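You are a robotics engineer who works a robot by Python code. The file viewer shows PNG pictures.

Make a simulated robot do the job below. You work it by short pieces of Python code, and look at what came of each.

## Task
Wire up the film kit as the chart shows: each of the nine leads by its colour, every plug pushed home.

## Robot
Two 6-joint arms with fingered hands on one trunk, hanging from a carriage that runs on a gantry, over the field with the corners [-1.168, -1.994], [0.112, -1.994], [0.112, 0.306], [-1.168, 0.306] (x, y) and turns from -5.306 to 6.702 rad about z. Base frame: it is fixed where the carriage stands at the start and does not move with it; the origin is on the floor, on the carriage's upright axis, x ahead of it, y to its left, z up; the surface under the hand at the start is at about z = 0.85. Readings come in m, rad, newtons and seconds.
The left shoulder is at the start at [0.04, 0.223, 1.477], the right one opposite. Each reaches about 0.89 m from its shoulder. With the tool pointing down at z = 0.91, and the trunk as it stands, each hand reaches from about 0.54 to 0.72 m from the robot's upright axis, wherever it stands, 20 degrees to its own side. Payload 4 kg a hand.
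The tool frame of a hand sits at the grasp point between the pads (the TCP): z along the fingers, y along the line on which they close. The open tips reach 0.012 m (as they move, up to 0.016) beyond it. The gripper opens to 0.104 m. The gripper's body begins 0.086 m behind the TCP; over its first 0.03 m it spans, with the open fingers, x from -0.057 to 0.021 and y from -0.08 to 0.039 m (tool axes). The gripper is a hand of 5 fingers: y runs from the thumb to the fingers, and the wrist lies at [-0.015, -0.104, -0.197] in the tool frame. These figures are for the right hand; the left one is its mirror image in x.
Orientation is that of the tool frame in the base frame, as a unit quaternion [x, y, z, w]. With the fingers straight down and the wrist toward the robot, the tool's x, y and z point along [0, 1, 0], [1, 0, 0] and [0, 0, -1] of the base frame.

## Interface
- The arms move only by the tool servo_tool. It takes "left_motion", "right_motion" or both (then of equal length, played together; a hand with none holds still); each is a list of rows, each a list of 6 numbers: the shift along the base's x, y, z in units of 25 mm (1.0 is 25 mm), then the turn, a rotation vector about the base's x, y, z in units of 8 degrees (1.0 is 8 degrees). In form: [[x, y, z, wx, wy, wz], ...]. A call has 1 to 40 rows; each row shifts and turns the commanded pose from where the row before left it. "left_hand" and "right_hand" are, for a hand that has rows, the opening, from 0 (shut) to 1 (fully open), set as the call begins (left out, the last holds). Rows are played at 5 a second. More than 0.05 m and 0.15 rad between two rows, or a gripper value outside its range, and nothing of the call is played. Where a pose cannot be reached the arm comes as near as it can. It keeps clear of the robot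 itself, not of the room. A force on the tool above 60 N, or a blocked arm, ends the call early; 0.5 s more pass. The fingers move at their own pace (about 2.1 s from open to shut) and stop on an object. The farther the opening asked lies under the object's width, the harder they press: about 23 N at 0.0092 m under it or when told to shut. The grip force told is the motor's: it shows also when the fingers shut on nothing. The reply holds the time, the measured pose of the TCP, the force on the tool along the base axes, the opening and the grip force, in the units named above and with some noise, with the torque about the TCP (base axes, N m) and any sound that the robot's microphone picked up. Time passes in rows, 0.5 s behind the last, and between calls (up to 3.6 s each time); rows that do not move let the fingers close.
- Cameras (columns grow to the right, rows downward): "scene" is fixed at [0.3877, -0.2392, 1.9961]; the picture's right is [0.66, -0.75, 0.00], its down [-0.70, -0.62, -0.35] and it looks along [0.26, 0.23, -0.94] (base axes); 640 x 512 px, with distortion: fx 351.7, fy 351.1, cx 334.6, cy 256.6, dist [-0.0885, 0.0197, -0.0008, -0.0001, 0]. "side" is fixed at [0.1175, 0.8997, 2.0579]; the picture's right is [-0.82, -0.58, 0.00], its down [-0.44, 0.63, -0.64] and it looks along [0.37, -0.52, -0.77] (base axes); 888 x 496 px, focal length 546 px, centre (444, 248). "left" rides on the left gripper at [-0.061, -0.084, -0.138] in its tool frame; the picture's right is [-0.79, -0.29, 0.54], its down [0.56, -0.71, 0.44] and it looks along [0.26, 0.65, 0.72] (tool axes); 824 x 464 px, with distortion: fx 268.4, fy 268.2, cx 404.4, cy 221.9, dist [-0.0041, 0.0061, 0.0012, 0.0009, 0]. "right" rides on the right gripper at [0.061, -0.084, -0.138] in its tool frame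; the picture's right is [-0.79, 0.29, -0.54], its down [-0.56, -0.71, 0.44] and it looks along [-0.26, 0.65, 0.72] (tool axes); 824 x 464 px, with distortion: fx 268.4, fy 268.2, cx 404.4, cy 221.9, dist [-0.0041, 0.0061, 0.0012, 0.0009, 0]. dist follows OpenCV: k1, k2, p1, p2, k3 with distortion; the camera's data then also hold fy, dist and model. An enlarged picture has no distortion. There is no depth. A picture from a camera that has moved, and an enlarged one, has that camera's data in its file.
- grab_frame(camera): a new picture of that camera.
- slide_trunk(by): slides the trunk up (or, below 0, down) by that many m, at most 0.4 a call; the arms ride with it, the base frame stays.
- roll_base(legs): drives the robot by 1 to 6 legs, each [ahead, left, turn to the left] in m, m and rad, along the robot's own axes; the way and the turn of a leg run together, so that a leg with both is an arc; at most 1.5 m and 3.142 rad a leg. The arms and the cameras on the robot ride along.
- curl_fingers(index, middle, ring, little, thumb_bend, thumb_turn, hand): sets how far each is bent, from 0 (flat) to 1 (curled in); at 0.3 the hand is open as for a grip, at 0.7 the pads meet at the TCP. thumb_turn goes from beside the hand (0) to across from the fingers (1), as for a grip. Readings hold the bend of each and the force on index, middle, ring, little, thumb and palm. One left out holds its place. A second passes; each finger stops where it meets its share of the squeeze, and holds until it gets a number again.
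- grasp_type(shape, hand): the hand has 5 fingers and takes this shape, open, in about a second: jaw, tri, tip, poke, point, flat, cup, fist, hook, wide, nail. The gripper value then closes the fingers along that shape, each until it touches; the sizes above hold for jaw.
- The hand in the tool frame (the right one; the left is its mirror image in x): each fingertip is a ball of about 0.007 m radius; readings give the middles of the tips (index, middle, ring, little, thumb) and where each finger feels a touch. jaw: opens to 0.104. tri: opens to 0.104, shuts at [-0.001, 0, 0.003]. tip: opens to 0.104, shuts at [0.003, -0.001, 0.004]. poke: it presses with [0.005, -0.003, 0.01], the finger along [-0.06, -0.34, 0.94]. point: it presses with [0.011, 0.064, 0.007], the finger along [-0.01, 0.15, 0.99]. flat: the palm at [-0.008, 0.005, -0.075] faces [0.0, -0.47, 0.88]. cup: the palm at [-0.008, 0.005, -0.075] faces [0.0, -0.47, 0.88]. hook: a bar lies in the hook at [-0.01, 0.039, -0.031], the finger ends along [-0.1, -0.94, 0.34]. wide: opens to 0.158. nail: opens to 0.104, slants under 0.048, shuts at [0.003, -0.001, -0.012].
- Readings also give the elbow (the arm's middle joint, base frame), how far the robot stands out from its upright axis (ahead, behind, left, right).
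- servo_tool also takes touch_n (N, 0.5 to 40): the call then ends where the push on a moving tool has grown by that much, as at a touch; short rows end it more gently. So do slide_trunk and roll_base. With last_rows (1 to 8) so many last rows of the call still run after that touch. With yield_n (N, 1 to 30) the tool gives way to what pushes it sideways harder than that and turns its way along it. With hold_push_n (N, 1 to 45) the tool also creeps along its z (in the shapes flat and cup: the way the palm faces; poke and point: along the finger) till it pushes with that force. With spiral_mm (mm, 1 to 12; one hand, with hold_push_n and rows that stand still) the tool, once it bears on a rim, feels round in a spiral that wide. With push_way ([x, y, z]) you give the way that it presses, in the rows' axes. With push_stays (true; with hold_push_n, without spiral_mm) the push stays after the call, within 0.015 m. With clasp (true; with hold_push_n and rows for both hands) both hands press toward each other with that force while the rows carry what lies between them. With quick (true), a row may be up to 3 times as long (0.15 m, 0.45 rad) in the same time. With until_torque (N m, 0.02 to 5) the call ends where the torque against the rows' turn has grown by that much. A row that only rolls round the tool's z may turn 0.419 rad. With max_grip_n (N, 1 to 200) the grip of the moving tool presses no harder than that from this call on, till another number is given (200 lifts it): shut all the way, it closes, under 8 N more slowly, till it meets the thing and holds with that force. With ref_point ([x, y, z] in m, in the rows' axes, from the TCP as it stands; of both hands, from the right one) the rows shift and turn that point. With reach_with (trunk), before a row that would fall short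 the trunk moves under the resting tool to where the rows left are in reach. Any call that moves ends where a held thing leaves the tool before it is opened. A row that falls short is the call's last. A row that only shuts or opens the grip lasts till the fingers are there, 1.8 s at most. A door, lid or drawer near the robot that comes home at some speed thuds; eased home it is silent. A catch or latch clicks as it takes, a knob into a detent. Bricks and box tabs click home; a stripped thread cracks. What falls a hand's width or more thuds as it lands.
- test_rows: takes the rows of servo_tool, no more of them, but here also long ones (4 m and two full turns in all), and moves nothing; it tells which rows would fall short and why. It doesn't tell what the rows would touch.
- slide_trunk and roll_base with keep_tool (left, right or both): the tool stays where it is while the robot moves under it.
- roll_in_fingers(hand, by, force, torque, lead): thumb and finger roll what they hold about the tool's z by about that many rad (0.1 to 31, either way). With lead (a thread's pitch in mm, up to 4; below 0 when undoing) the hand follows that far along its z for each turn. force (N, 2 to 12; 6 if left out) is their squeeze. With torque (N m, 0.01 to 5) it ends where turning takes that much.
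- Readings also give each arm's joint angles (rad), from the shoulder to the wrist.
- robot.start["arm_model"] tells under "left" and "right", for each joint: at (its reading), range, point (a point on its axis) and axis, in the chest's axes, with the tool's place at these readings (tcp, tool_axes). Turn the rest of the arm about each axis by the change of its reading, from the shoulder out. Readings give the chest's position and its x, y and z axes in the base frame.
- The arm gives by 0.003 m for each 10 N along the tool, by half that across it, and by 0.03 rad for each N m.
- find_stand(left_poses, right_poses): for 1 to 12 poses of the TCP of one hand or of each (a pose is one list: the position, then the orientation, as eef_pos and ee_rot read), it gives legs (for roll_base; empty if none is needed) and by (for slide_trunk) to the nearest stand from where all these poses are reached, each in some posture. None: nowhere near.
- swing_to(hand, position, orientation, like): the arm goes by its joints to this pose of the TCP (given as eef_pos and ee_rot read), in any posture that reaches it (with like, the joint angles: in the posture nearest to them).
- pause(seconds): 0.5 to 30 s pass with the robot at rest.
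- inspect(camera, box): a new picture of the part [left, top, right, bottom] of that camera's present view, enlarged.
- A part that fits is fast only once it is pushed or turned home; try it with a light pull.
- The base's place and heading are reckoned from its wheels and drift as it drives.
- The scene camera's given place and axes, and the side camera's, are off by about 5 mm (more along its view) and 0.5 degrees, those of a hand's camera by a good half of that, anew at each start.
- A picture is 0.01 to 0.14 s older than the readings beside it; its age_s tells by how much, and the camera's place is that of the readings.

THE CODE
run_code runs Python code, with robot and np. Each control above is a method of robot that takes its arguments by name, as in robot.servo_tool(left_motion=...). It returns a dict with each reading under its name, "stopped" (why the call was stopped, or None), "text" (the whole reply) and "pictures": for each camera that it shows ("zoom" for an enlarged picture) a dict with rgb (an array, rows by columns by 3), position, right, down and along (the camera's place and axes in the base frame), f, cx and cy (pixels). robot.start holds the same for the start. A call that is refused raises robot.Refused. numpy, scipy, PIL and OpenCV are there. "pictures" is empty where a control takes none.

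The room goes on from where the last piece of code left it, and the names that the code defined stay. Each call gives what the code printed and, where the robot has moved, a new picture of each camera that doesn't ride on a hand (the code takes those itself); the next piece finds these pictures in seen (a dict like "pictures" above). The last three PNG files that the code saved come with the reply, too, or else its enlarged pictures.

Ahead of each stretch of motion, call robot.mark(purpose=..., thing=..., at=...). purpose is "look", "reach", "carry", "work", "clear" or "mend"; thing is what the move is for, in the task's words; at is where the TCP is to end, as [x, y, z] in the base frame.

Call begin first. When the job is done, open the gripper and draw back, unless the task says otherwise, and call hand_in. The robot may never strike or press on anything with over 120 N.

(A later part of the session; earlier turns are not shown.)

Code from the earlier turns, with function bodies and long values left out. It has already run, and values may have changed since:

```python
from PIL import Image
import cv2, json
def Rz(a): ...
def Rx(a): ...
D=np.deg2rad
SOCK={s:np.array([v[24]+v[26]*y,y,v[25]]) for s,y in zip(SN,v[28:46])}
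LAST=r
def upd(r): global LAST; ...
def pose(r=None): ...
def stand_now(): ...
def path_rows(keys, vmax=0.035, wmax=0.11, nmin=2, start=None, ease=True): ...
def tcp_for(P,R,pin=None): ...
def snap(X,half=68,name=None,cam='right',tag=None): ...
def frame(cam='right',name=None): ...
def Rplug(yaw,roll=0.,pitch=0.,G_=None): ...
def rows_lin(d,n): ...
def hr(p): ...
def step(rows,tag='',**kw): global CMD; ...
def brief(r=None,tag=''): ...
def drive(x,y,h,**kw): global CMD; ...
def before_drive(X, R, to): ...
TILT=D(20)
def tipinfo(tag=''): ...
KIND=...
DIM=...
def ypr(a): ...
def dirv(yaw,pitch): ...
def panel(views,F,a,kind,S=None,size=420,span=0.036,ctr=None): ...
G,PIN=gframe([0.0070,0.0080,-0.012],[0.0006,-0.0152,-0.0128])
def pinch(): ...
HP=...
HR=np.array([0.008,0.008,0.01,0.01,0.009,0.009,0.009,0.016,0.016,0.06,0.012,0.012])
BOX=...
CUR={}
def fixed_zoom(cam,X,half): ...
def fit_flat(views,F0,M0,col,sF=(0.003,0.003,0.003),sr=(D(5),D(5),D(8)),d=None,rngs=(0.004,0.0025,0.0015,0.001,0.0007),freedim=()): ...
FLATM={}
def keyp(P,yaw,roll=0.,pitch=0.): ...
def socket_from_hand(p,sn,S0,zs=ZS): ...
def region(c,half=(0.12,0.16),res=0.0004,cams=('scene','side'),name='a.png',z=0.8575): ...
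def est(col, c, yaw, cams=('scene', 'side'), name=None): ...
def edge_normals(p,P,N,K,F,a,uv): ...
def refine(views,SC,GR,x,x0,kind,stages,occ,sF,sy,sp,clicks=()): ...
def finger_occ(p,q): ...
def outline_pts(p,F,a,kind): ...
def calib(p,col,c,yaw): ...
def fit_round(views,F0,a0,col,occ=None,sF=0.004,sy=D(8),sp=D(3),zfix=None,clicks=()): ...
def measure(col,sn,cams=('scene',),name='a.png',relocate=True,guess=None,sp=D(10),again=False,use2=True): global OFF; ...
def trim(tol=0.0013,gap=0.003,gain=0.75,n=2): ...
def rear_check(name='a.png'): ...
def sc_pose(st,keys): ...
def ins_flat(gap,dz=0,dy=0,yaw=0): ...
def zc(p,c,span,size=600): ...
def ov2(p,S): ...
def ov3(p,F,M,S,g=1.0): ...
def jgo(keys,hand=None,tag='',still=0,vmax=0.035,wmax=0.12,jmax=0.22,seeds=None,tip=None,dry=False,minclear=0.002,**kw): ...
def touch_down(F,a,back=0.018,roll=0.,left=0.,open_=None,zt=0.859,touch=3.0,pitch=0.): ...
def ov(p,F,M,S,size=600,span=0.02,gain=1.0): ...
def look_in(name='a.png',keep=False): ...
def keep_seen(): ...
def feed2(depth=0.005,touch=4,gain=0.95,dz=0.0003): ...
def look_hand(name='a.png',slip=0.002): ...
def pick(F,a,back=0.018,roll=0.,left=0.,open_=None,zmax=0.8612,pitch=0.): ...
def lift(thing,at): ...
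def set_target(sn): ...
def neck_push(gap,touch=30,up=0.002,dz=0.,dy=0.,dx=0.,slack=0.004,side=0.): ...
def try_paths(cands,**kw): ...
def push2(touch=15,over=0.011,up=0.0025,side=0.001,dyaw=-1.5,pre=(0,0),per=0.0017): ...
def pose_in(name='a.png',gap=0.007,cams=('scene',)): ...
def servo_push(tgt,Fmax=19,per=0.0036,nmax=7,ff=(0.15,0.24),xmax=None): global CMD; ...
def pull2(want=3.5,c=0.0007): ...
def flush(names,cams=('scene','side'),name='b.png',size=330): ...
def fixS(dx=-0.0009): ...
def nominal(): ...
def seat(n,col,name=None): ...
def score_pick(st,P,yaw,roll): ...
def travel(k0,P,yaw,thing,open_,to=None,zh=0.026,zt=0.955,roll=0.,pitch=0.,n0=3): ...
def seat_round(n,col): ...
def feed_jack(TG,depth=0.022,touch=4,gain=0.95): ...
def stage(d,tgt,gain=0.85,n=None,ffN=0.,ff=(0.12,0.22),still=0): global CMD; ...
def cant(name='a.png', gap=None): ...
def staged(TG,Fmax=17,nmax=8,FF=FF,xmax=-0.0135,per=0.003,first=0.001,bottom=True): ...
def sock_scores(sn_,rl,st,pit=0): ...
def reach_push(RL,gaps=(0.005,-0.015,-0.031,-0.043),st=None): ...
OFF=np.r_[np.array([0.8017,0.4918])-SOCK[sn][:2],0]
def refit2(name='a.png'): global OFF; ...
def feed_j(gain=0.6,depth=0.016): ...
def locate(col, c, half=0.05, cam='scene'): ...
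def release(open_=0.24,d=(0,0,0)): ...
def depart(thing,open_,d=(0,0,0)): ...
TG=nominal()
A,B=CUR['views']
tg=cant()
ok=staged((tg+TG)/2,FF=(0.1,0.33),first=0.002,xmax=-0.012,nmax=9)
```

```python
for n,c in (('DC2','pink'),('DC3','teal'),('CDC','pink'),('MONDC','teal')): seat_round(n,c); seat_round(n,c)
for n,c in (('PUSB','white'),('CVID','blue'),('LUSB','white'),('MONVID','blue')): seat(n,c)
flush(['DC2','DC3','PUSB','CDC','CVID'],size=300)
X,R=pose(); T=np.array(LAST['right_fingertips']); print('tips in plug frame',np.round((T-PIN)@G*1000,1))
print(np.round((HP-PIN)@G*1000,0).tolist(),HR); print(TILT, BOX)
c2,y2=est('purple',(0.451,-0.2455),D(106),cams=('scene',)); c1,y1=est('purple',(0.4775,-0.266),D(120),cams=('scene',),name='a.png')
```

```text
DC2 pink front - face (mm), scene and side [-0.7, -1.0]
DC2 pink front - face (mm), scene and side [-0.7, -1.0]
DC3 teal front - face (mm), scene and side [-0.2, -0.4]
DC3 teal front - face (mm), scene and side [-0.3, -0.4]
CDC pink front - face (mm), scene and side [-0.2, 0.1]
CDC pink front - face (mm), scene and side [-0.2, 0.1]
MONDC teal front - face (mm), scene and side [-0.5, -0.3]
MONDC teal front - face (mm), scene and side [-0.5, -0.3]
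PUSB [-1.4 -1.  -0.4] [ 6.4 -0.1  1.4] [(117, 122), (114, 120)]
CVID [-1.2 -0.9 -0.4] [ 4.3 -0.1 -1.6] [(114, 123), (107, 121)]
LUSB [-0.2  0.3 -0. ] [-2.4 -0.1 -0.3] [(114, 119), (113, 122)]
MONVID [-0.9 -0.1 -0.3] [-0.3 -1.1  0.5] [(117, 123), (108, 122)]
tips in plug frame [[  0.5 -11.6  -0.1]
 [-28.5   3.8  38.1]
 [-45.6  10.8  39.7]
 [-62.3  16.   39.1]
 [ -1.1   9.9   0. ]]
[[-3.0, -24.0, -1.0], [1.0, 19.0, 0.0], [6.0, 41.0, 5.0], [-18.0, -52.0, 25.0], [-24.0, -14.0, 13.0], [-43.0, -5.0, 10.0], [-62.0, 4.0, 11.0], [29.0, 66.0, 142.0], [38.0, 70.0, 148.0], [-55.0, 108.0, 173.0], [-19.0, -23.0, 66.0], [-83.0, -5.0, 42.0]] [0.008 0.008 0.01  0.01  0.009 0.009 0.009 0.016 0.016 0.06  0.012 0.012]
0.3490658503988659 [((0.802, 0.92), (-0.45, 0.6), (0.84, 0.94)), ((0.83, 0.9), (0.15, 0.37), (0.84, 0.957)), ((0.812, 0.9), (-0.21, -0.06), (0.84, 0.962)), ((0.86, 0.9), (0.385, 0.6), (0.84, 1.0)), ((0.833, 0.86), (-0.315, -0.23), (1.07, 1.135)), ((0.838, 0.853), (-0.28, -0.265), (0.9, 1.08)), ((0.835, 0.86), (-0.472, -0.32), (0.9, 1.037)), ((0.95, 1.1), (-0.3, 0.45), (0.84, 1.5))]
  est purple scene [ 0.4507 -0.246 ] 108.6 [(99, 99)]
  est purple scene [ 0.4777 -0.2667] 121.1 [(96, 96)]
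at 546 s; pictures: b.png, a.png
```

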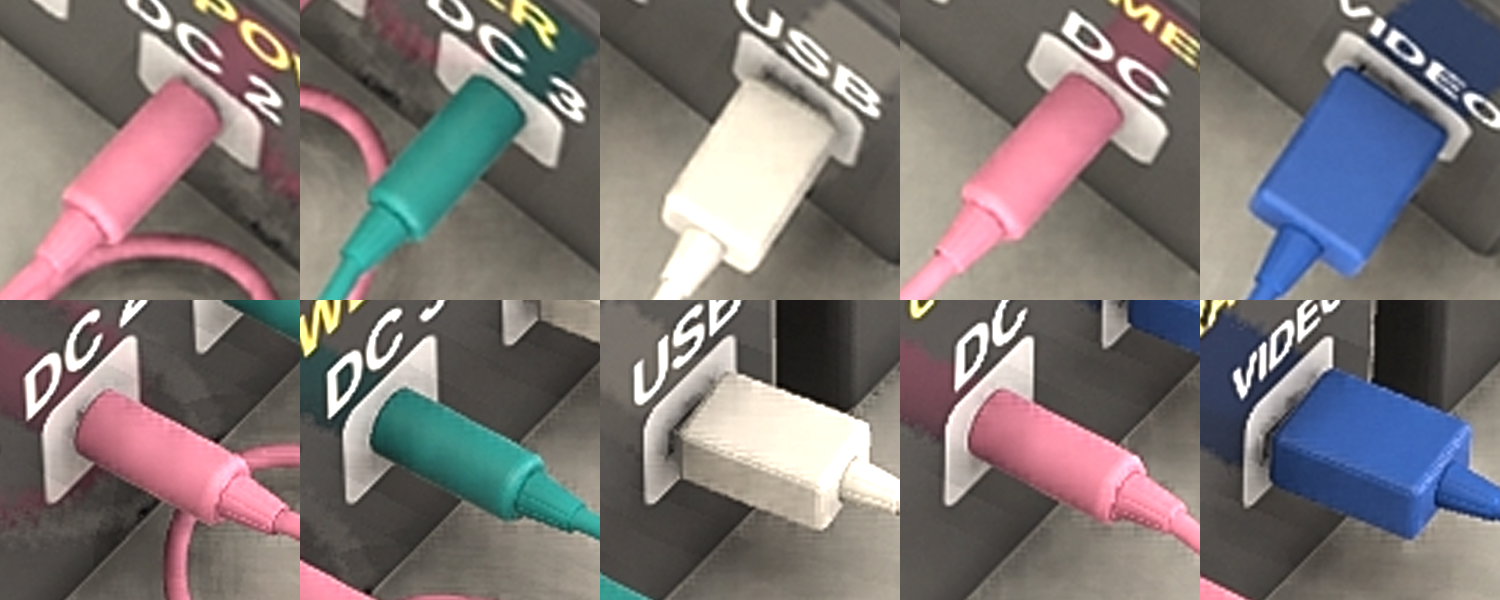

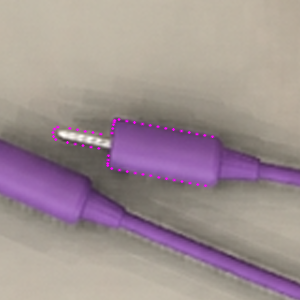

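```python
import itertools
res=[]
for bx,by,h in itertools.product((0.1,0.05,0.0),(0.297,0.25,0.2,0.15,0.1,0.05),range(5,56,5)):
    st=(bx,by,D(h),1.41)
    s=[sock_scores('DC2',-10,st)[0],sock_scores('PUSB',15,st)[0],sock_scores('CVID',15,st)[0],sock_scores('CMIC',-10,st)[0],round(float(score_pick(st,(0.448,-0.238),D(108),0)),2)]
    res.append((bx,by,h,s))
for name,idx in (('3 presses',[0,1,2]),('DC2+PUSB',[0,1]),('PUSB+CVID',[1,2]),('CVID+pick',[2,4]),('pick+CMIC',[3,4]),('pick',[4]),('all',[0,1,2,3,4])):
    print(name); 
    for r in sorted(res,key=lambda r:-min(r[3][i] for i in idx))[:5]: print('   ',r)
```

```text
3 presses
    (0.1, 0.297, 25, [0.37, 0.48, 0.38, 0.42, -4.4])
    (0.1, 0.297, 30, [0.37, 0.49, 0.43, 0.51, -5.22])
    (0.1, 0.25, 30, [0.35, 0.42, 0.5, 0.45, -4.86])
    (0.05, 0.25, 40, [0.33, 0.39, 0.33, 0.43, -5.08])
    (0.1, 0.297, 35, [0.31, 0.38, 0.29, 0.47, -5.68])
DC2+PUSB
    (0.1, 0.297, 25, [0.37, 0.48, 0.38, 0.42, -4.4])
    (0.1, 0.297, 30, [0.37, 0.49, 0.43, 0.51, -5.22])
    (0.05, 0.297, 40, [0.36, 0.38, -0.59, 0.36, -6.4])
    (0.1, 0.25, 30, [0.35, 0.42, 0.5, 0.45, -4.86])
    (0.05, 0.25, 40, [0.33, 0.39, 0.33, 0.43, -5.08])
PUSB+CVID
    (0.1, 0.2, 20, [-0.12, 0.44, 0.53, 0.27, -3.11])
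    (0.1, 0.297, 30, [0.37, 0.49, 0.43, 0.51, -5.22])
    (0.1, 0.25, 25, [0.27, 0.43, 0.56, 0.44, -4.14])
    (0.05, 0.2, 35, [-0.09, 0.43, 0.49, 0.3, -5.29])
    (0.05, 0.15, 30, [-2.1, 0.43, 0.45, 0.02, -3.53])
CVID+pick
    (0.1, 0.05, 10, [-2.94, -0.21, 0.19, -1.62, 0.25])
    (0.1, 0.05, 15, [-2.35, -0.1, 0.33, -0.82, 0.07])
    (0.1, 0.1, 10, [-2.53, -0.13, 0.26, -1.19, 0.01])
    (0.1, 0.15, 5, [-2.67, -0.42, -0.02, -1.62, 0.03])
    (0.05, 0.05, 20, [-2.53, -0.29, 0.06, -1.26, -0.02])
pick+CMIC
    (0.1, 0.05, 20, [-1.55, 0.02, 0.45, -0.07, -0.12])
    (0.05, 0.05, 25, [-1.1, -0.02, 0.34, -0.19, -0.24])
    (0.1, 0.1, 15, [-1.92, 0.02, 0.47, -0.29, -0.26])
    (0.1, 0.25, 10, [-1.25, 0.26, -0.05, -0.35, -0.15])
    (0.1, 0.297, 10, [-0.87, 0.25, -0.22, -0.37, -0.23])
pick
    (0.0, 0.05, 5, [-4.99, -1.07, -0.82, -4.43, 0.52])
    (0.05, 0.05, 5, [-4.24, -0.68, -0.42, -3.14, 0.47])
    (0.0, 0.1, 5, [-4.72, -0.95, -0.83, -4.31, 0.46])
    (0.0, 0.15, 5, [-4.58, -0.87, -0.87, -4.26, 0.41])
    (0.0, 0.05, 10, [-4.58, -0.89, -0.67, -3.81, 0.41])
all
    (0.1, 0.15, 20, [-0.57, 0.29, 0.51, 0.2, -0.55])
    (0.1, 0.15, 25, [-0.04, 0.39, 0.49, 0.39, -0.66])
    (0.1, 0.25, 15, [-0.37, 0.44, 0.2, 0.05, -0.71])
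    (0.0, 0.1, 30, [-0.62, -0.19, -0.19, -0.33, -0.73])
    (0.05, 0.25, 20, [-0.78, 0.06, -0.36, -0.15, -0.64])
at 546 s; pictures: none, as the robot has not moved
```

```python
robot.mark(purpose='clear',thing='red lead',at=[float(x) for x in np.round(pose()[0]+[0,0,0.085],3)])
release(0.145)
r=upd(robot.slide_trunk(by=0.086)); CMD=pose(); brief(r,'trunk'); print(stand_now())
to=(0.1,0.297,D(28))
Pn=np.r_[(SOCK['DC2']+OFF)[:2],0.887]-[0.0375,0,0]
kb=before_drive(*keyp(Pn+[-0.022,0,0.075],0,D(-10)),to)
print(kb[0]); jgo([kb],dry=True)
```

```text
open t 548.5   X [0.784  0.5705 0.879 ] F [0.1, 0.1, 0.8] T [0.01, -0.01, -0.01] w 0.0163 ff 0.1 0.1 0.1
trunk t 550.1   X [0.7817 0.5707 0.9653] F [0.0, -1.6, -0.4] T [0.02, 0.0, -0.02] w 0.0161 ff 0.0 0.1 0.1
(0.1017, 0.2958, 0.912, 1.4066)
[0.78827774 0.33809585 0.94954855]
  path {'n': 9, 'margin': 0.09, 'min_q6': 1.67, 'max_q2': 0.22, 'elbow_z': 1.094, 'end': [0.3, 0.22, 1.28, -0.61, -1.77, 2.28]} clear ((0.019, 8, 0, 0), 0.103)
at 550 s; pictures: scene, side
```

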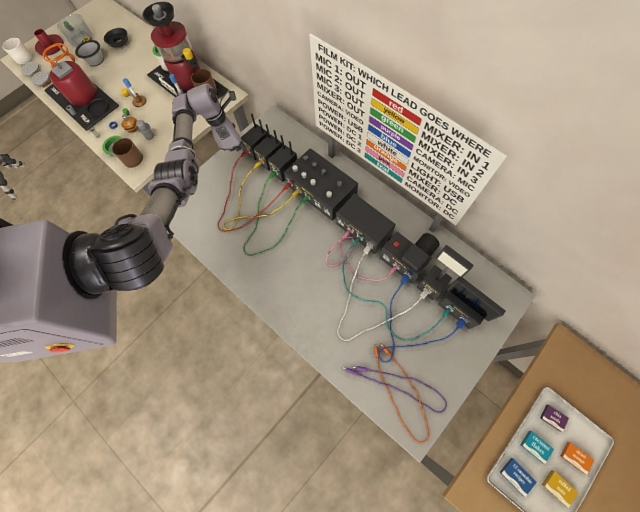

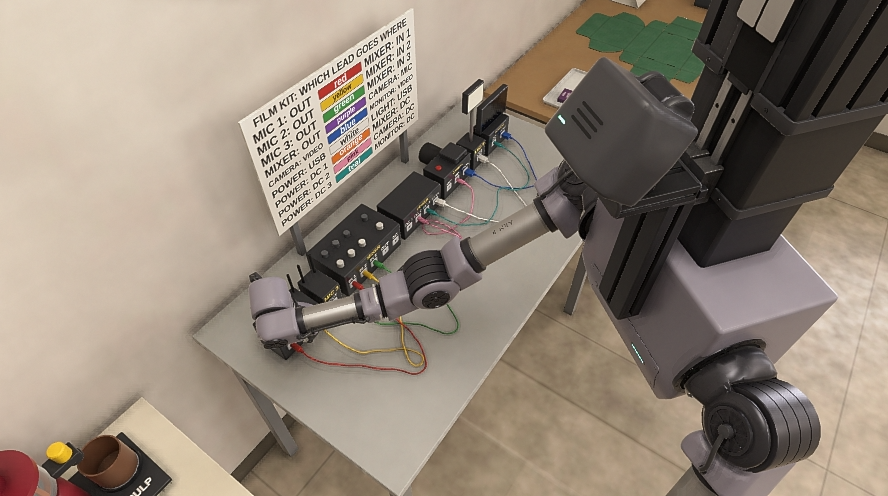

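```python
robot.mark(purpose='reach',thing='pink lead',at=[float(x) for x in np.round(Pn,3)])
kb=before_drive(*keyp(Pn+[-0.028,0,0.075],0,D(-10)),to)
jgo([kb],tag='over',vmax=0.04)
drive(*to)
jgo([keyp(Pn+[0,0,0.028],0,D(-10))],still=1,tag='hover',vmax=0.025,hand=0.13); tipinfo()
frame(); A=hr(snap(np.r_[(SOCK['DC2']+OFF)[:2],0.887]-[0.018,0,0],90,name='a.png',tag='DC2'))
```

```text
path {'n': 9, 'margin': 0.09, 'min_q6': 1.67, 'max_q2': 0.22, 'elbow_z': 1.092, 'end': [0.28, 0.22, 1.3, -0.61, -1.78, 2.28]} clear ((0.021, 8, 0, 0), 0.103)
over t 552.2   X [0.7853 0.3349 0.9512] F [-0.1, -0.1, -0.6] T [-0.03, -0.02, 0.0] w 0.0161 ff 0.1 0.1 0.1
    err mm [ 2.5 -0.7  1.7] deg [-0.1  0.1  0.2]
leg [-0.001  0.002] -0.423 max x,y [0.102 0.297]
drive t 554.0   X [0.7394 0.0495 0.9502] F [-0.4, -0.8, 0.7] T [0.01, -0.02, -0.01] w 0.0161 ff 0.1 0.1 0.1
   stand [0.0986, 0.299, 0.483]
  path {'n': 4, 'margin': 0.23, 'min_q6': 1.6, 'max_q2': 0.23, 'elbow_z': 1.094, 'end': [0.39, 0.21, 1.0, -0.62, -1.6, 2.38]} clear ((0.02, 3, 2, 0), 0.061)
hover t 555.3   X [0.7654 0.0535 0.9034] F [-0.4, -0.4, -1.3] T [0.01, 0.02, 0.02] w 0.0128 ff 0.0 0.0 0.1
    err mm [ 0.  -0.   0.9] deg [-0.1  0.1 -0.1]
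    tips z [0.9185 0.9144] [ 0.0072  0.0133 -0.0119] [ 0.0015 -0.0156 -0.0132] dist 0.0295 gf 0.1
at 555 s; pictures: scene, side, a.png
```

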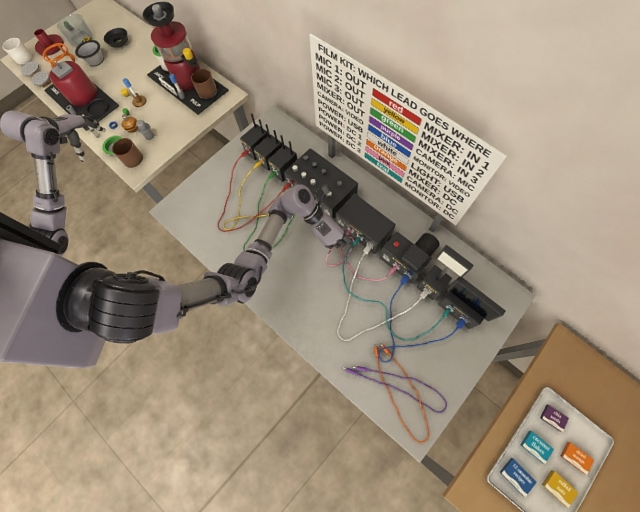

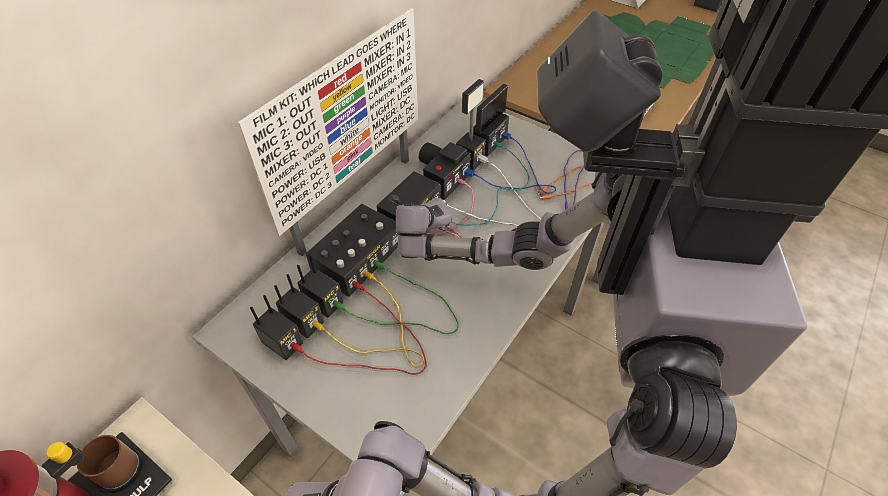

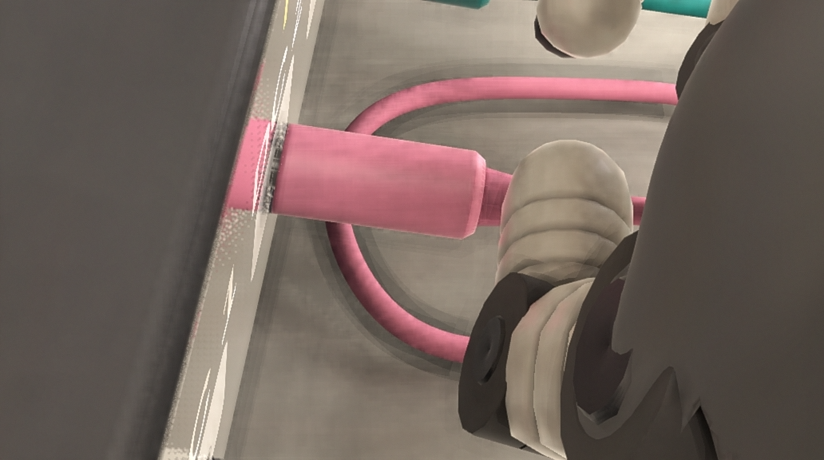

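```python
def seated_fit(sn,col,yaw0=0.,zs=0.887,name='a.png',sz=0.0002):
    kind=KIND[col]; S0=np.r_[(SOCK[sn]+OFF)[:2],zs]; frame(); A=hr(snap(S0-[0.018,0,0],90,tag=sn)); lp=DIM[kind]['lp']; DIM[kind]['lp']=0.0003
    try:
        if kind in('usb','hdmi'):
            F,M,info,_=fit_flat([A],S0-[0.001,0,0],Rz(yaw0),col,sF=(0.004,0.004,sz),sr=(D(0.5),D(0.5),D(4))); a=M[:,0]; FLATM.update(M=M)
        else: F,a,info=fit_round([A],S0-[0.001,0,0],dirv(yaw0,0),col,finger_occ,zfix=sz,sp=D(0.5))
        Image.fromarray(panel([A],F,a,kind,size=520,span=0.028,ctr=F-0.016*a)).save(name)
    finally: DIM[kind]['lp']=lp
    print('   front',np.round(F,4),'vs S0',np.round((F-S0)*1000,1),'yaw',ypr(a),info); return F,a,A
F,a,A=seated_fit('DC2','pink')
F_,a_,_=seated_fit('DC2','pink',sz=0.01,name='b.png')
print(socket_from_hand(hr(snap(np.r_[(SOCK['DC1']+OFF)[:2],0.887],100)),'DC1',np.r_[(SOCK['DC1']+OFF)[:2],0.887],0.887), SOCK['DC1'],SOCK['DC2'])
```

```text
front [0.8027 0.055  0.887 ] vs S0 [-0.3 -3.6 -0. ] yaw [-0.6  0. ] [(84, 86)]
   front [0.8027 0.0549 0.8868] vs S0 [-0.2 -3.7 -0.2] yaw [-0.6  0. ] [(85, 86)]
[('DC1', array([0.80352298, 0.09829162, 0.887     ]))] [0.80160683 0.09833183 0.89042678] [0.80161454 0.05637543 0.89042678]
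at 555 s; pictures: a.png, b.png
```

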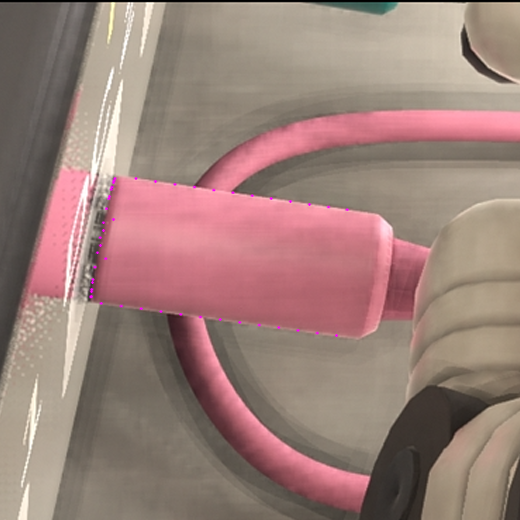

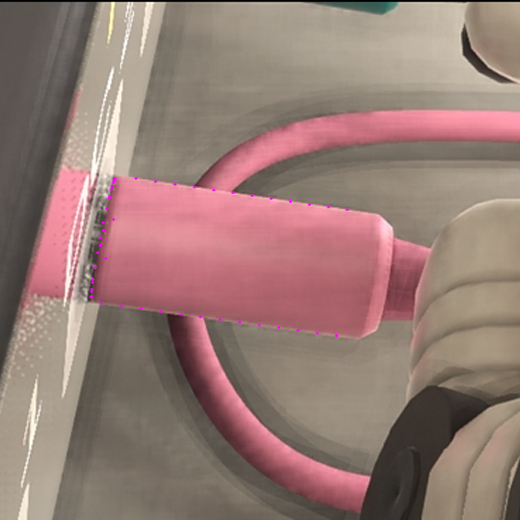

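```python
def neck_down(F,a,RL,behind=0.0372,open_=None,yaw=None):
    yaw=np.arctan2(a[1],a[0]) if yaw is None else yaw; R=Rplug(yaw,RL); P=F-behind*a; bias=pose()[0]-CMD[0]
    T=np.array(LAST['right_fingertips']); X=tcp_for(P,R,(T[0]+T[4])/2)-bias
    rows,PX,PR=path_rows([(X+[0,0,0.016],R),(X,R)],0.005,0.06,start=CMD,ease=False)
    step(rows+[[0]*6],'down',touch_n=3,**({} if open_ is None else dict(right_hand=open_))); print('    pinch-neck',np.round((pinch()-P)*1000,1),LAST['right_touch'])
CUR.clear(); CUR.update(S=np.array([0.8035,0.055,0.887]),sn='DC2',col='pink')
robot.mark(purpose='work',thing='pink lead',at=[float(x) for x in np.round(F-0.036*a,3)])
neck_down(F,a,D(-10))
frame(); snap(F-0.025*a,80,name='a.png'); B=fixed_zoom('scene',SOCK['DC2']-[0.03,0,0],54); Image.fromarray(zc(B,SOCK['DC2']-[0.03,0,0],0.04,560)).save('b.png')
```

```text
down t 556.9   X [0.7643 0.0523 0.8749] F [0.4, -0.5, 0.5] T [-0.02, 0.01, 0.01] w 0.0128 ff 0.0 0.0 0.1
Traceback (most recent call last):
  File "code232", line 9, in <module>
    neck_down(F,a,D(-10))
    ~~~~~~~~~^^^^^^^^^^^^
  File "code232", line 6, in neck_down
    step(rows+[[0]*6],'down',touch_n=3,**({} if open_ is None else dict(right_hand=open_))); print('    pinch-neck',np.round((pinch()-P)*1000,1),LAST['right_touch'])
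                                                                                                                                                 ~~~~^^^^^^^^^^^^^^^
KeyError: 'right_touch'
at 557 s; pictures: scene, side
```

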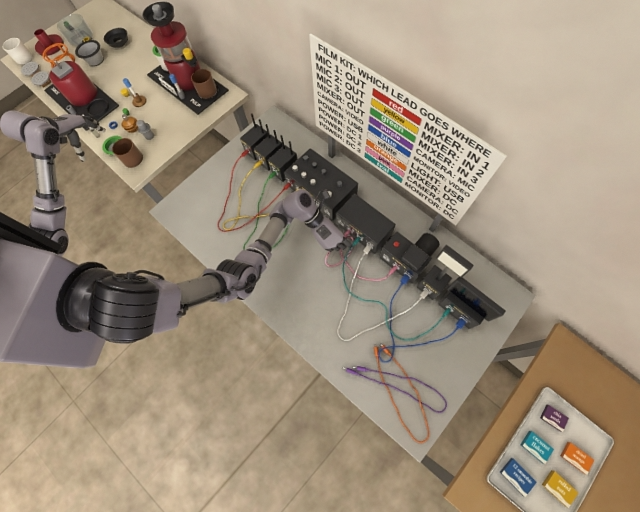

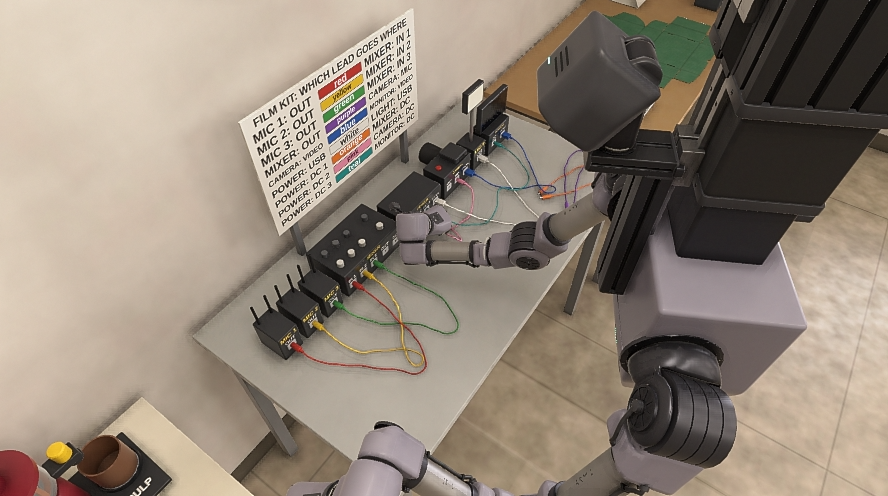

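```python
def neck_down(F,a,RL,behind=0.0372,open_=None,yaw=None):
    yaw=np.arctan2(a[1],a[0]) if yaw is None else yaw; R=Rplug(yaw,RL); P=F-behind*a; bias=pose()[0]-CMD[0]
    T=np.array(LAST['right_fingertips']); X=tcp_for(P,R,(T[0]+T[4])/2)-bias
    rows,PX,PR=path_rows([(X+[0,0,0.016],R),(X,R)],0.005,0.06,start=CMD,ease=False)
    step(rows+[[0]*6],'down',touch_n=3,**({} if open_ is None else dict(right_hand=open_))); print('    pinch-neck',np.round((pinch()-P)*1000,1),LAST.get('right_touch'))
print(np.round((pinch()-(F-0.0372*a))*1000,1))
frame(); A=hr(snap(F-0.025*a,80)); B=fixed_zoom('scene',SOCK['DC2']-[0.03,0,0],54)
Image.fromarray(np.hstack([panel([A],F,a,'dc',size=560,span=0.032,ctr=F-0.025*a),zc(B,SOCK['DC2']-[0.03,0,0],0.04,560)])).save('a.png')
```

```text
[-1.3 -0.5  1. ]
at 557 s; pictures: a.png
```

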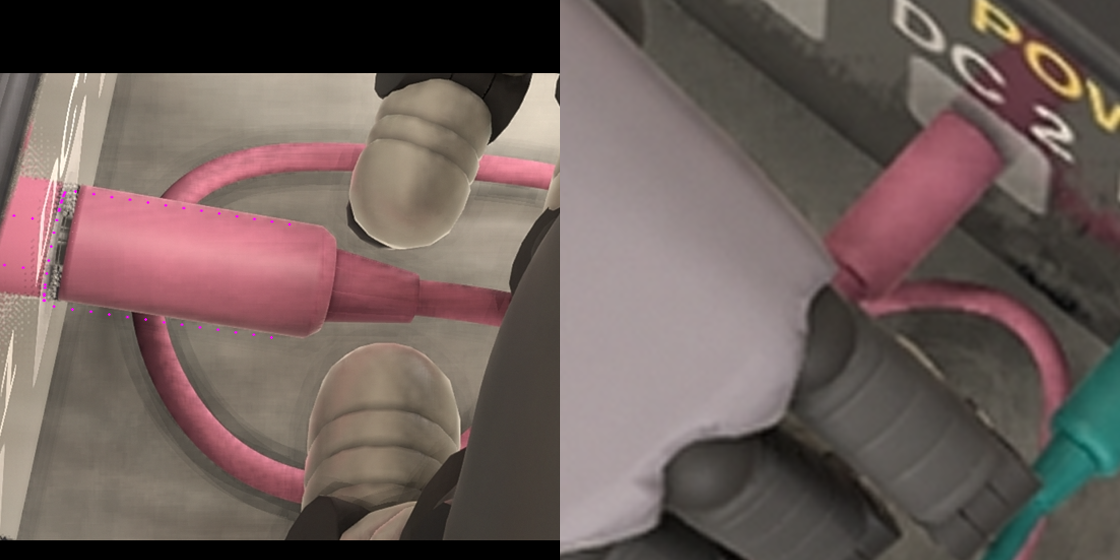

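```python
F,a,A=seated_fit('DC2','pink',name='b.png',zs=0.8875)
CUR['S']=np.array([F[0]+0.0008,F[1],0.8875])
step([[0]*6]*2,'neck',right_hand=0.0,max_grip_n=200); tipinfo(); S=CUR['S']; print(np.round((pinch()-S)*1000,1))
def press_home(tgt,Fw=13,nmax=5,first=0.004):
    d=first; ffN=2.0
    for i in range(nmax):
        r=stage(d,tgt,ffN=ffN,ff=(0.12,0.3),gain=0.7); f=-r['right_force'][0]
        if f>Fw or r['stopped']: break
        d=min(0.0045,max(0.002,(Fw+1-f)*0.00075)); ffN=d/0.00085
    return r
r=press_home((0.0,0.0))
frame(); A=hr(snap(F-0.02*a,80,name='a.png')); seat_round('DC2','pink')
```

```text
front [0.8012 0.0544 0.8875] vs S0 [-1.7 -4.3 -0. ] yaw [-1.4  0.1] [(85, 87)]
neck t 558.6   X [0.7657 0.0519 0.8739] F [0.6, -1.1, -0.5] T [-0.02, 0.03, -0.03] w 0.0017 ff 8.4 6.7 0.1
    tips z [0.8885 0.8853] [ 0.0058  0.0055 -0.0129] [-0.0002 -0.008  -0.0134] dist 0.0148 gf 10.3
[-37.9   0.7  -0.6]
    t 559.5 F [-3.4, -0.7, -1.3] pinch-S [-37.3   0.2  -0.2]  
    t 560.6 F [-6.1, -4.4, -4.6] pinch-S [-38.4  -2.7   1.7]  
    t 561.6 F [-13.5, -4.0, -4.4] pinch-S [-37.5  -0.6   0.3]  
DC2 pink front - face (mm), scene and side [-0.2, None]
at 562 s; pictures: scene, side, b.png, a.png
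```

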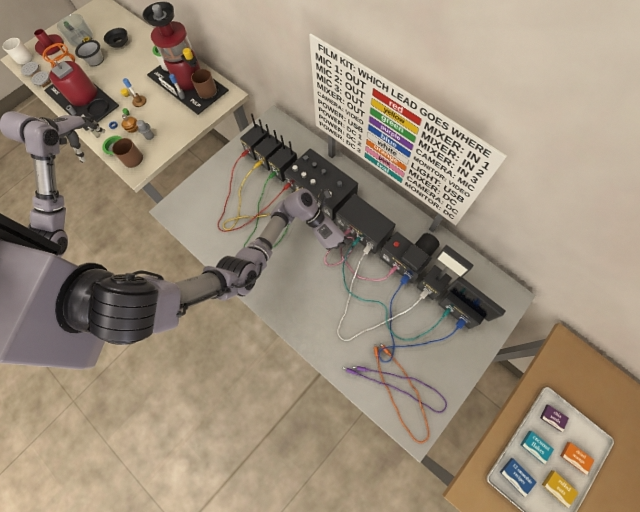

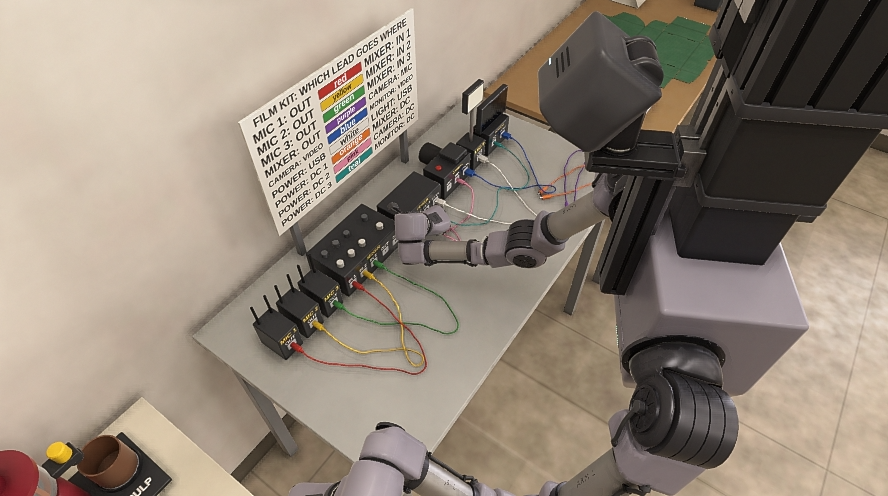

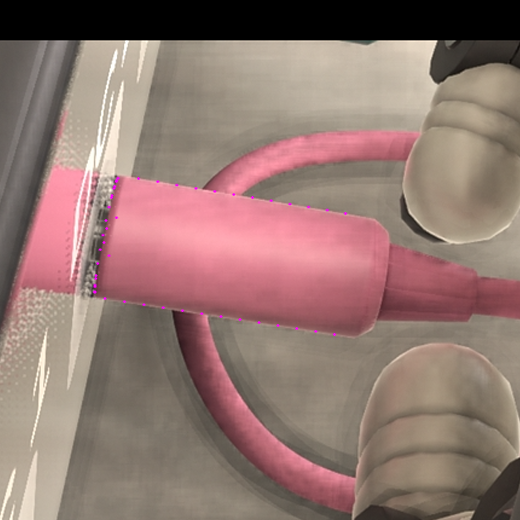

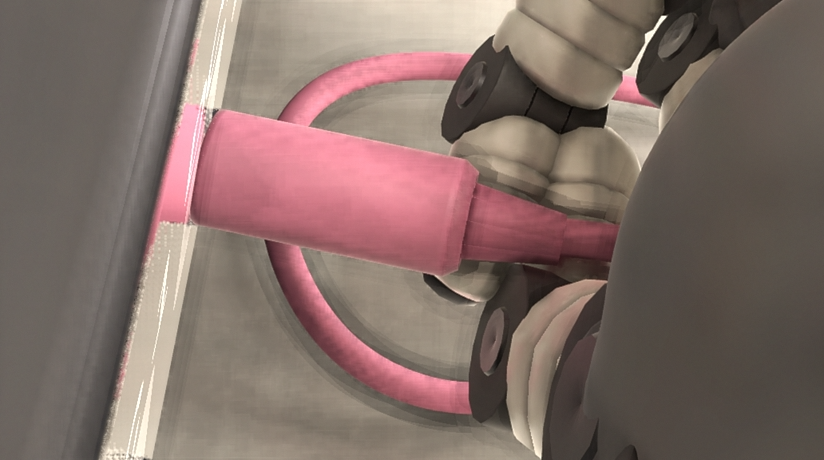

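```python
fx,fy,fz=LAST['right_force']; d=fx*0.00068
step(rows_lin([d,0.18*d+0.0002*fy,0.32*d+0.0002*fz],3)+[[0]*6]*2,'ease',right_hand=0.19); tipinfo(); print(np.round((pinch()-CUR['S'])*1000,1))
F,a,A=seated_fit('DC2','pink',name='a.png',zs=0.8875,sz=0.01)
seat_round('DC2','pink'); flush(['DC2','DC3'],cams=('scene',),size=450)
```

```text
ease t 562.8   X [0.7688 0.0526 0.8732] F [0.4, 1.2, 0.3] T [-0.01, 0.0, -0.04] w 0.0214 ff 0.1 0.0 0.1
    tips z [0.8892 0.883 ] [ 0.0074  0.0156 -0.0125] [ 0.0004 -0.0183 -0.0126] dist 0.0346 gf 0.0
[-33.6   1.2  -1.4]
   front [0.8017 0.0534 0.886 ] vs S0 [-1.3 -5.2 -1.5] yaw [-1.2  0.1] [(87, 87)]
DC2 pink front - face (mm), scene and side [-0.9, None]
at 563 s; pictures: scene, side, a.png, b.png
```

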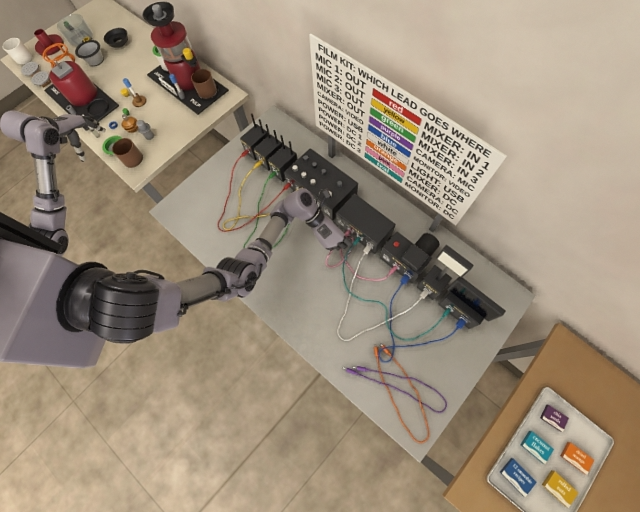

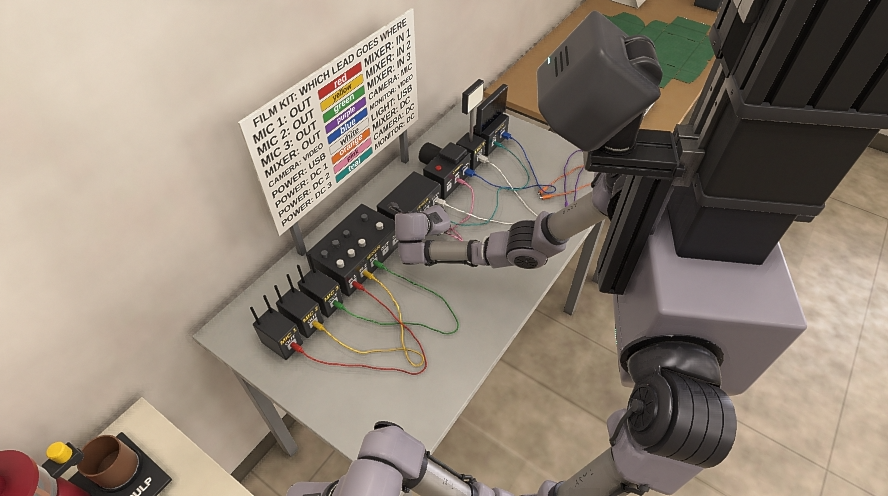

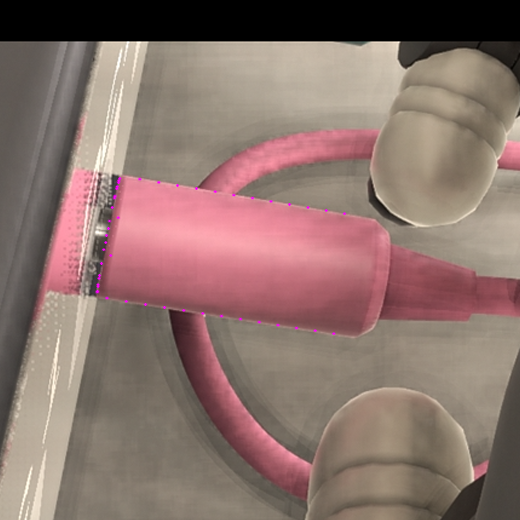

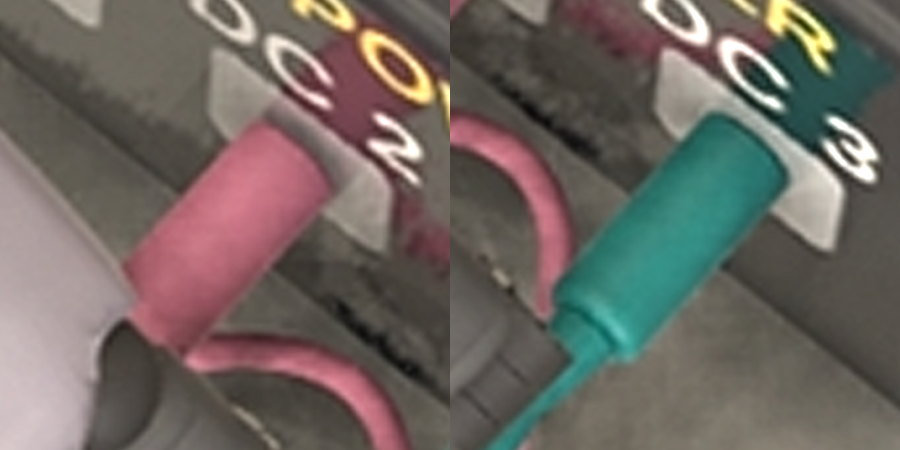

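```python
CUR['S']=np.array([F[0]+0.0008,0.0540,0.8875]); S=CUR['S']
robot.mark(purpose='work',thing='pink lead',at=[float(x) for x in np.round(S-[0.02,0,0],3)])
d=S+[-0.0205,0,0]-pinch(); print(np.round(d*1000,1))
rows=np.array(rows_lin([d[0],0,0],4)); rows[0,1:3]+=d[1:]/0.025
step(list(rows)+[[0]*6],'fwd',touch_n=3); print(np.round((pinch()-S)*1000,1))
assert LAST['stopped'] is None
step([[0]*6]*3,'grip',right_hand=0.0,max_grip_n=200); tipinfo(); print(np.round((pinch()-S)*1000,1))
frame(); A=hr(snap(F-0.02*a,80,name='a.png'))
```

```text
[13.6 -1.6  1.4]
fwd t 564.2 STOP stopped in row 4 (right hand): the force on the tool changed by as muc X [0.7759 0.0506 0.873 ] F [-0.6, 0.2, -0.3] T [0.0, -0.03, -0.04] w 0.0202 ff 0.7 0.0 0.1
[-27.4  -0.6  -1.2]
Traceback (most recent call last):
  File "code236", line 7, in <module>
    assert LAST['stopped'] is None
           ^^^^^^^^^^^^^^^^^^^^^^^
AssertionError
at 564 s; pictures: scene, side
```

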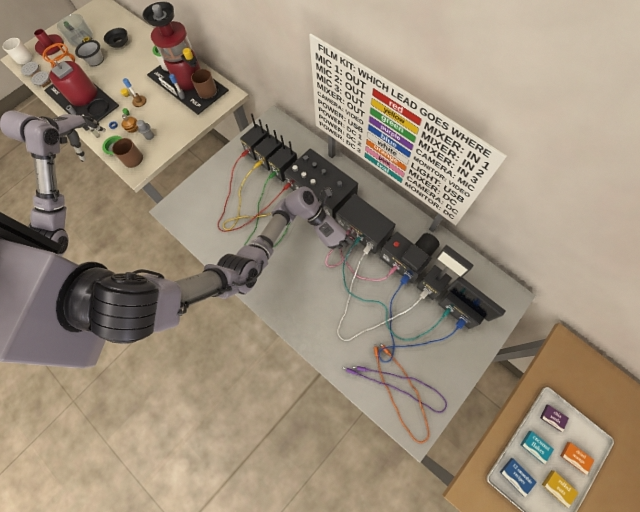

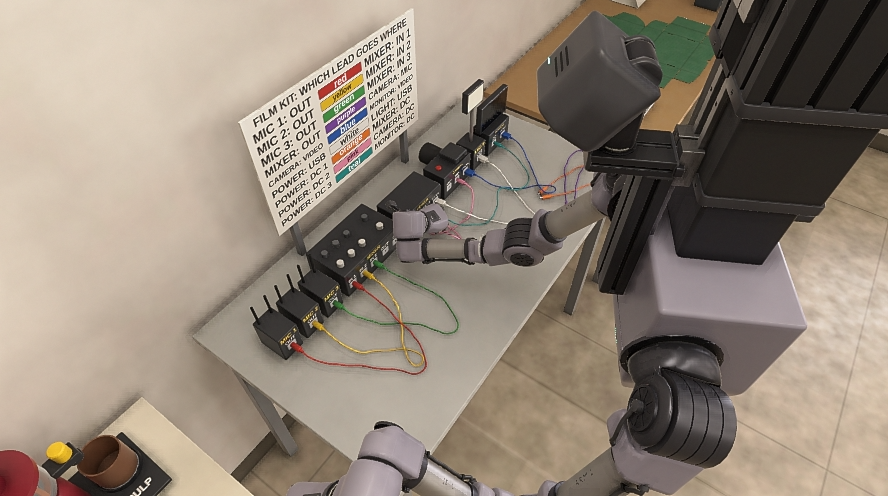

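```python
print(LAST.get('right_touch'))
frame(); A=snap(S-[0.025,0.015,0],120); B=fixed_zoom('scene',SOCK['DC2']-[0.03,0.02,0],54)
Image.fromarray(np.hstack([cv2.resize(A['rgb'],(994,560)),zc(B,SOCK['DC2']-[0.025,0.02,0],0.045,560)])).save('a.png')
```

```text
[[0.0124, 0.0347, -0.0114], None, None, None, None]
at 564 s; pictures: a.png
```

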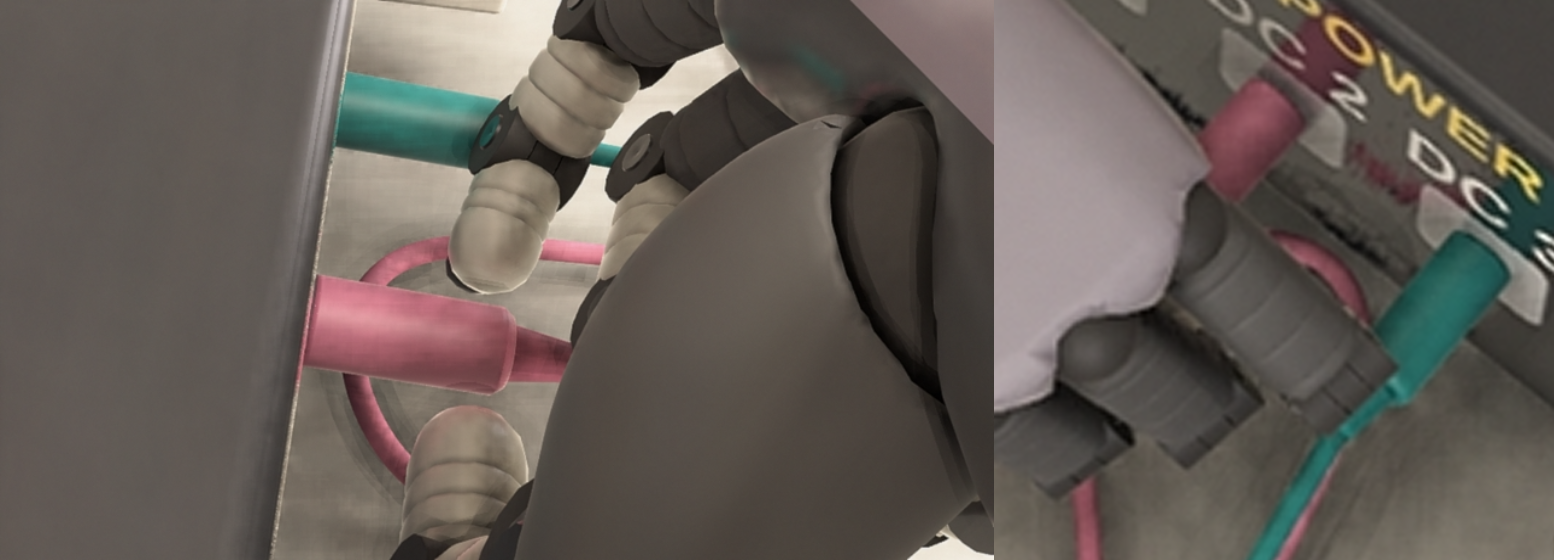

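```python
P=pinch(); X,R=pose(); Q=Rx(D(-3)); 
d=S+[-0.0205,0.0005,0.0005]-P; Xn=P+Q@(X-P)
rows=[list((Xn-X+[0,d[1],d[2]])/0.025)+[-3/8,0,0],[0]*6]+rows_lin([d[0],0,0],2)+[[0]*6]
step(rows,'fwd',touch_n=3,right_hand=0.145); print(np.round((pinch()-S)*1000,1),LAST.get('right_touch'))
assert LAST['stopped'] is None
step([[0]*6]*3,'grip',right_hand=0.0,max_grip_n=200); tipinfo(); print(np.round((pinch()-S)*1000,1))
frame(); A=hr(snap(F-0.02*a,80,name='a.png'))
```

```text
fwd t 565.7   X [0.7824 0.0521 0.8756] F [-0.3, -0.1, -0.9] T [0.02, 0.0, -0.02] w 0.0116 ff 0.5 0.5 0.1
[-20.3   0.9   1.2] [[0.0051, 0.0065, -0.0128], None, None, None, [0.0032, -0.0056, -0.0129]]
grip t 566.9   X [0.7841 0.0513 0.8745] F [0.8, -0.6, -0.4] T [0.04, 0.0, -0.06] w 0.0084 ff 19.0 18.5 0.1
    tips z [0.8903 0.8853] [ 0.007   0.0087 -0.0129] [ 0.0004 -0.011  -0.0136] dist 0.0208 gf 23.3
[-19.3   0.9   0.3]
at 567 s; pictures: scene, side, a.png
```

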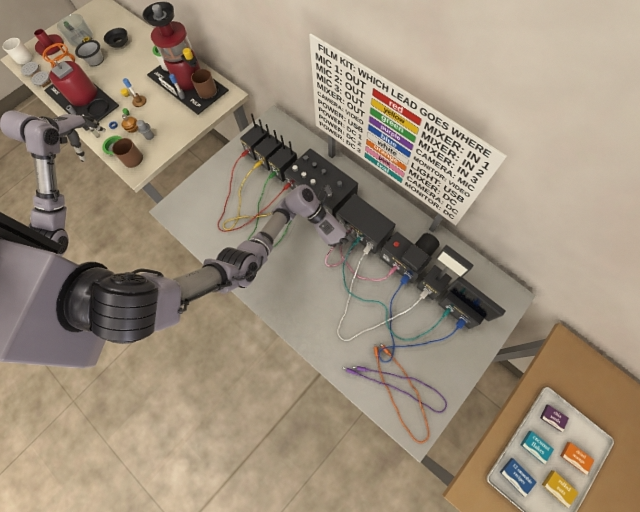

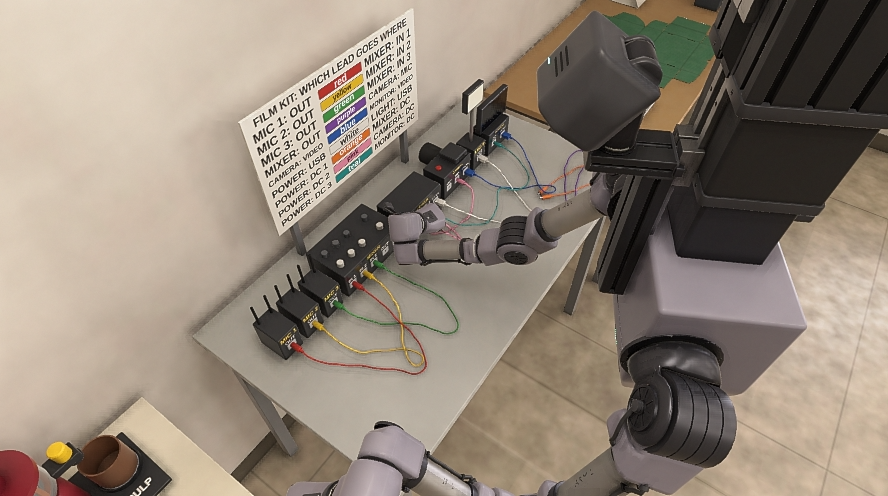

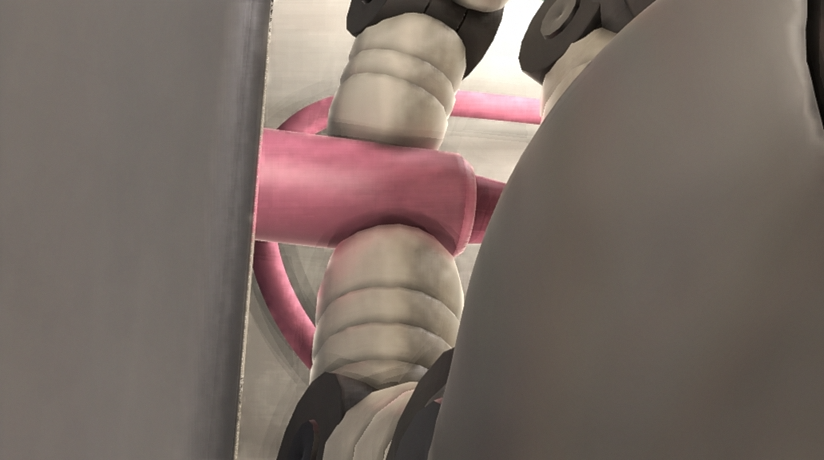

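```python
def press_home(tgt,Fw=12,nmax=4,first=0.007,ff=(0.12,0.24)):
    d=first; ffN=d/0.0008
    for i in range(nmax):
        r=stage(d,tgt,ffN=ffN,ff=ff,gain=0.7); f=-r['right_force'][0]
        if f>Fw or r['stopped']: break
        d=min(0.005,max(0.002,(Fw+1.5-f)*0.00075)); ffN=d/0.00085
    return r
r=press_home((0.7,0.3))
seat_round('DC2','pink'); flush(['DC2','DC3'],cams=('scene',),size=450)
```

```text
t 568.0 F [-7.5, -1.8, -0.1] pinch-S [-18.7   1.1   2.1]  
    t 568.8 F [-12.9, -2.9, 2.6] pinch-S [-19.3   0.8   0.2]  
DC2 pink front - face (mm), scene and side [1.0, None]
at 569 s; pictures: scene, side, b.png
```

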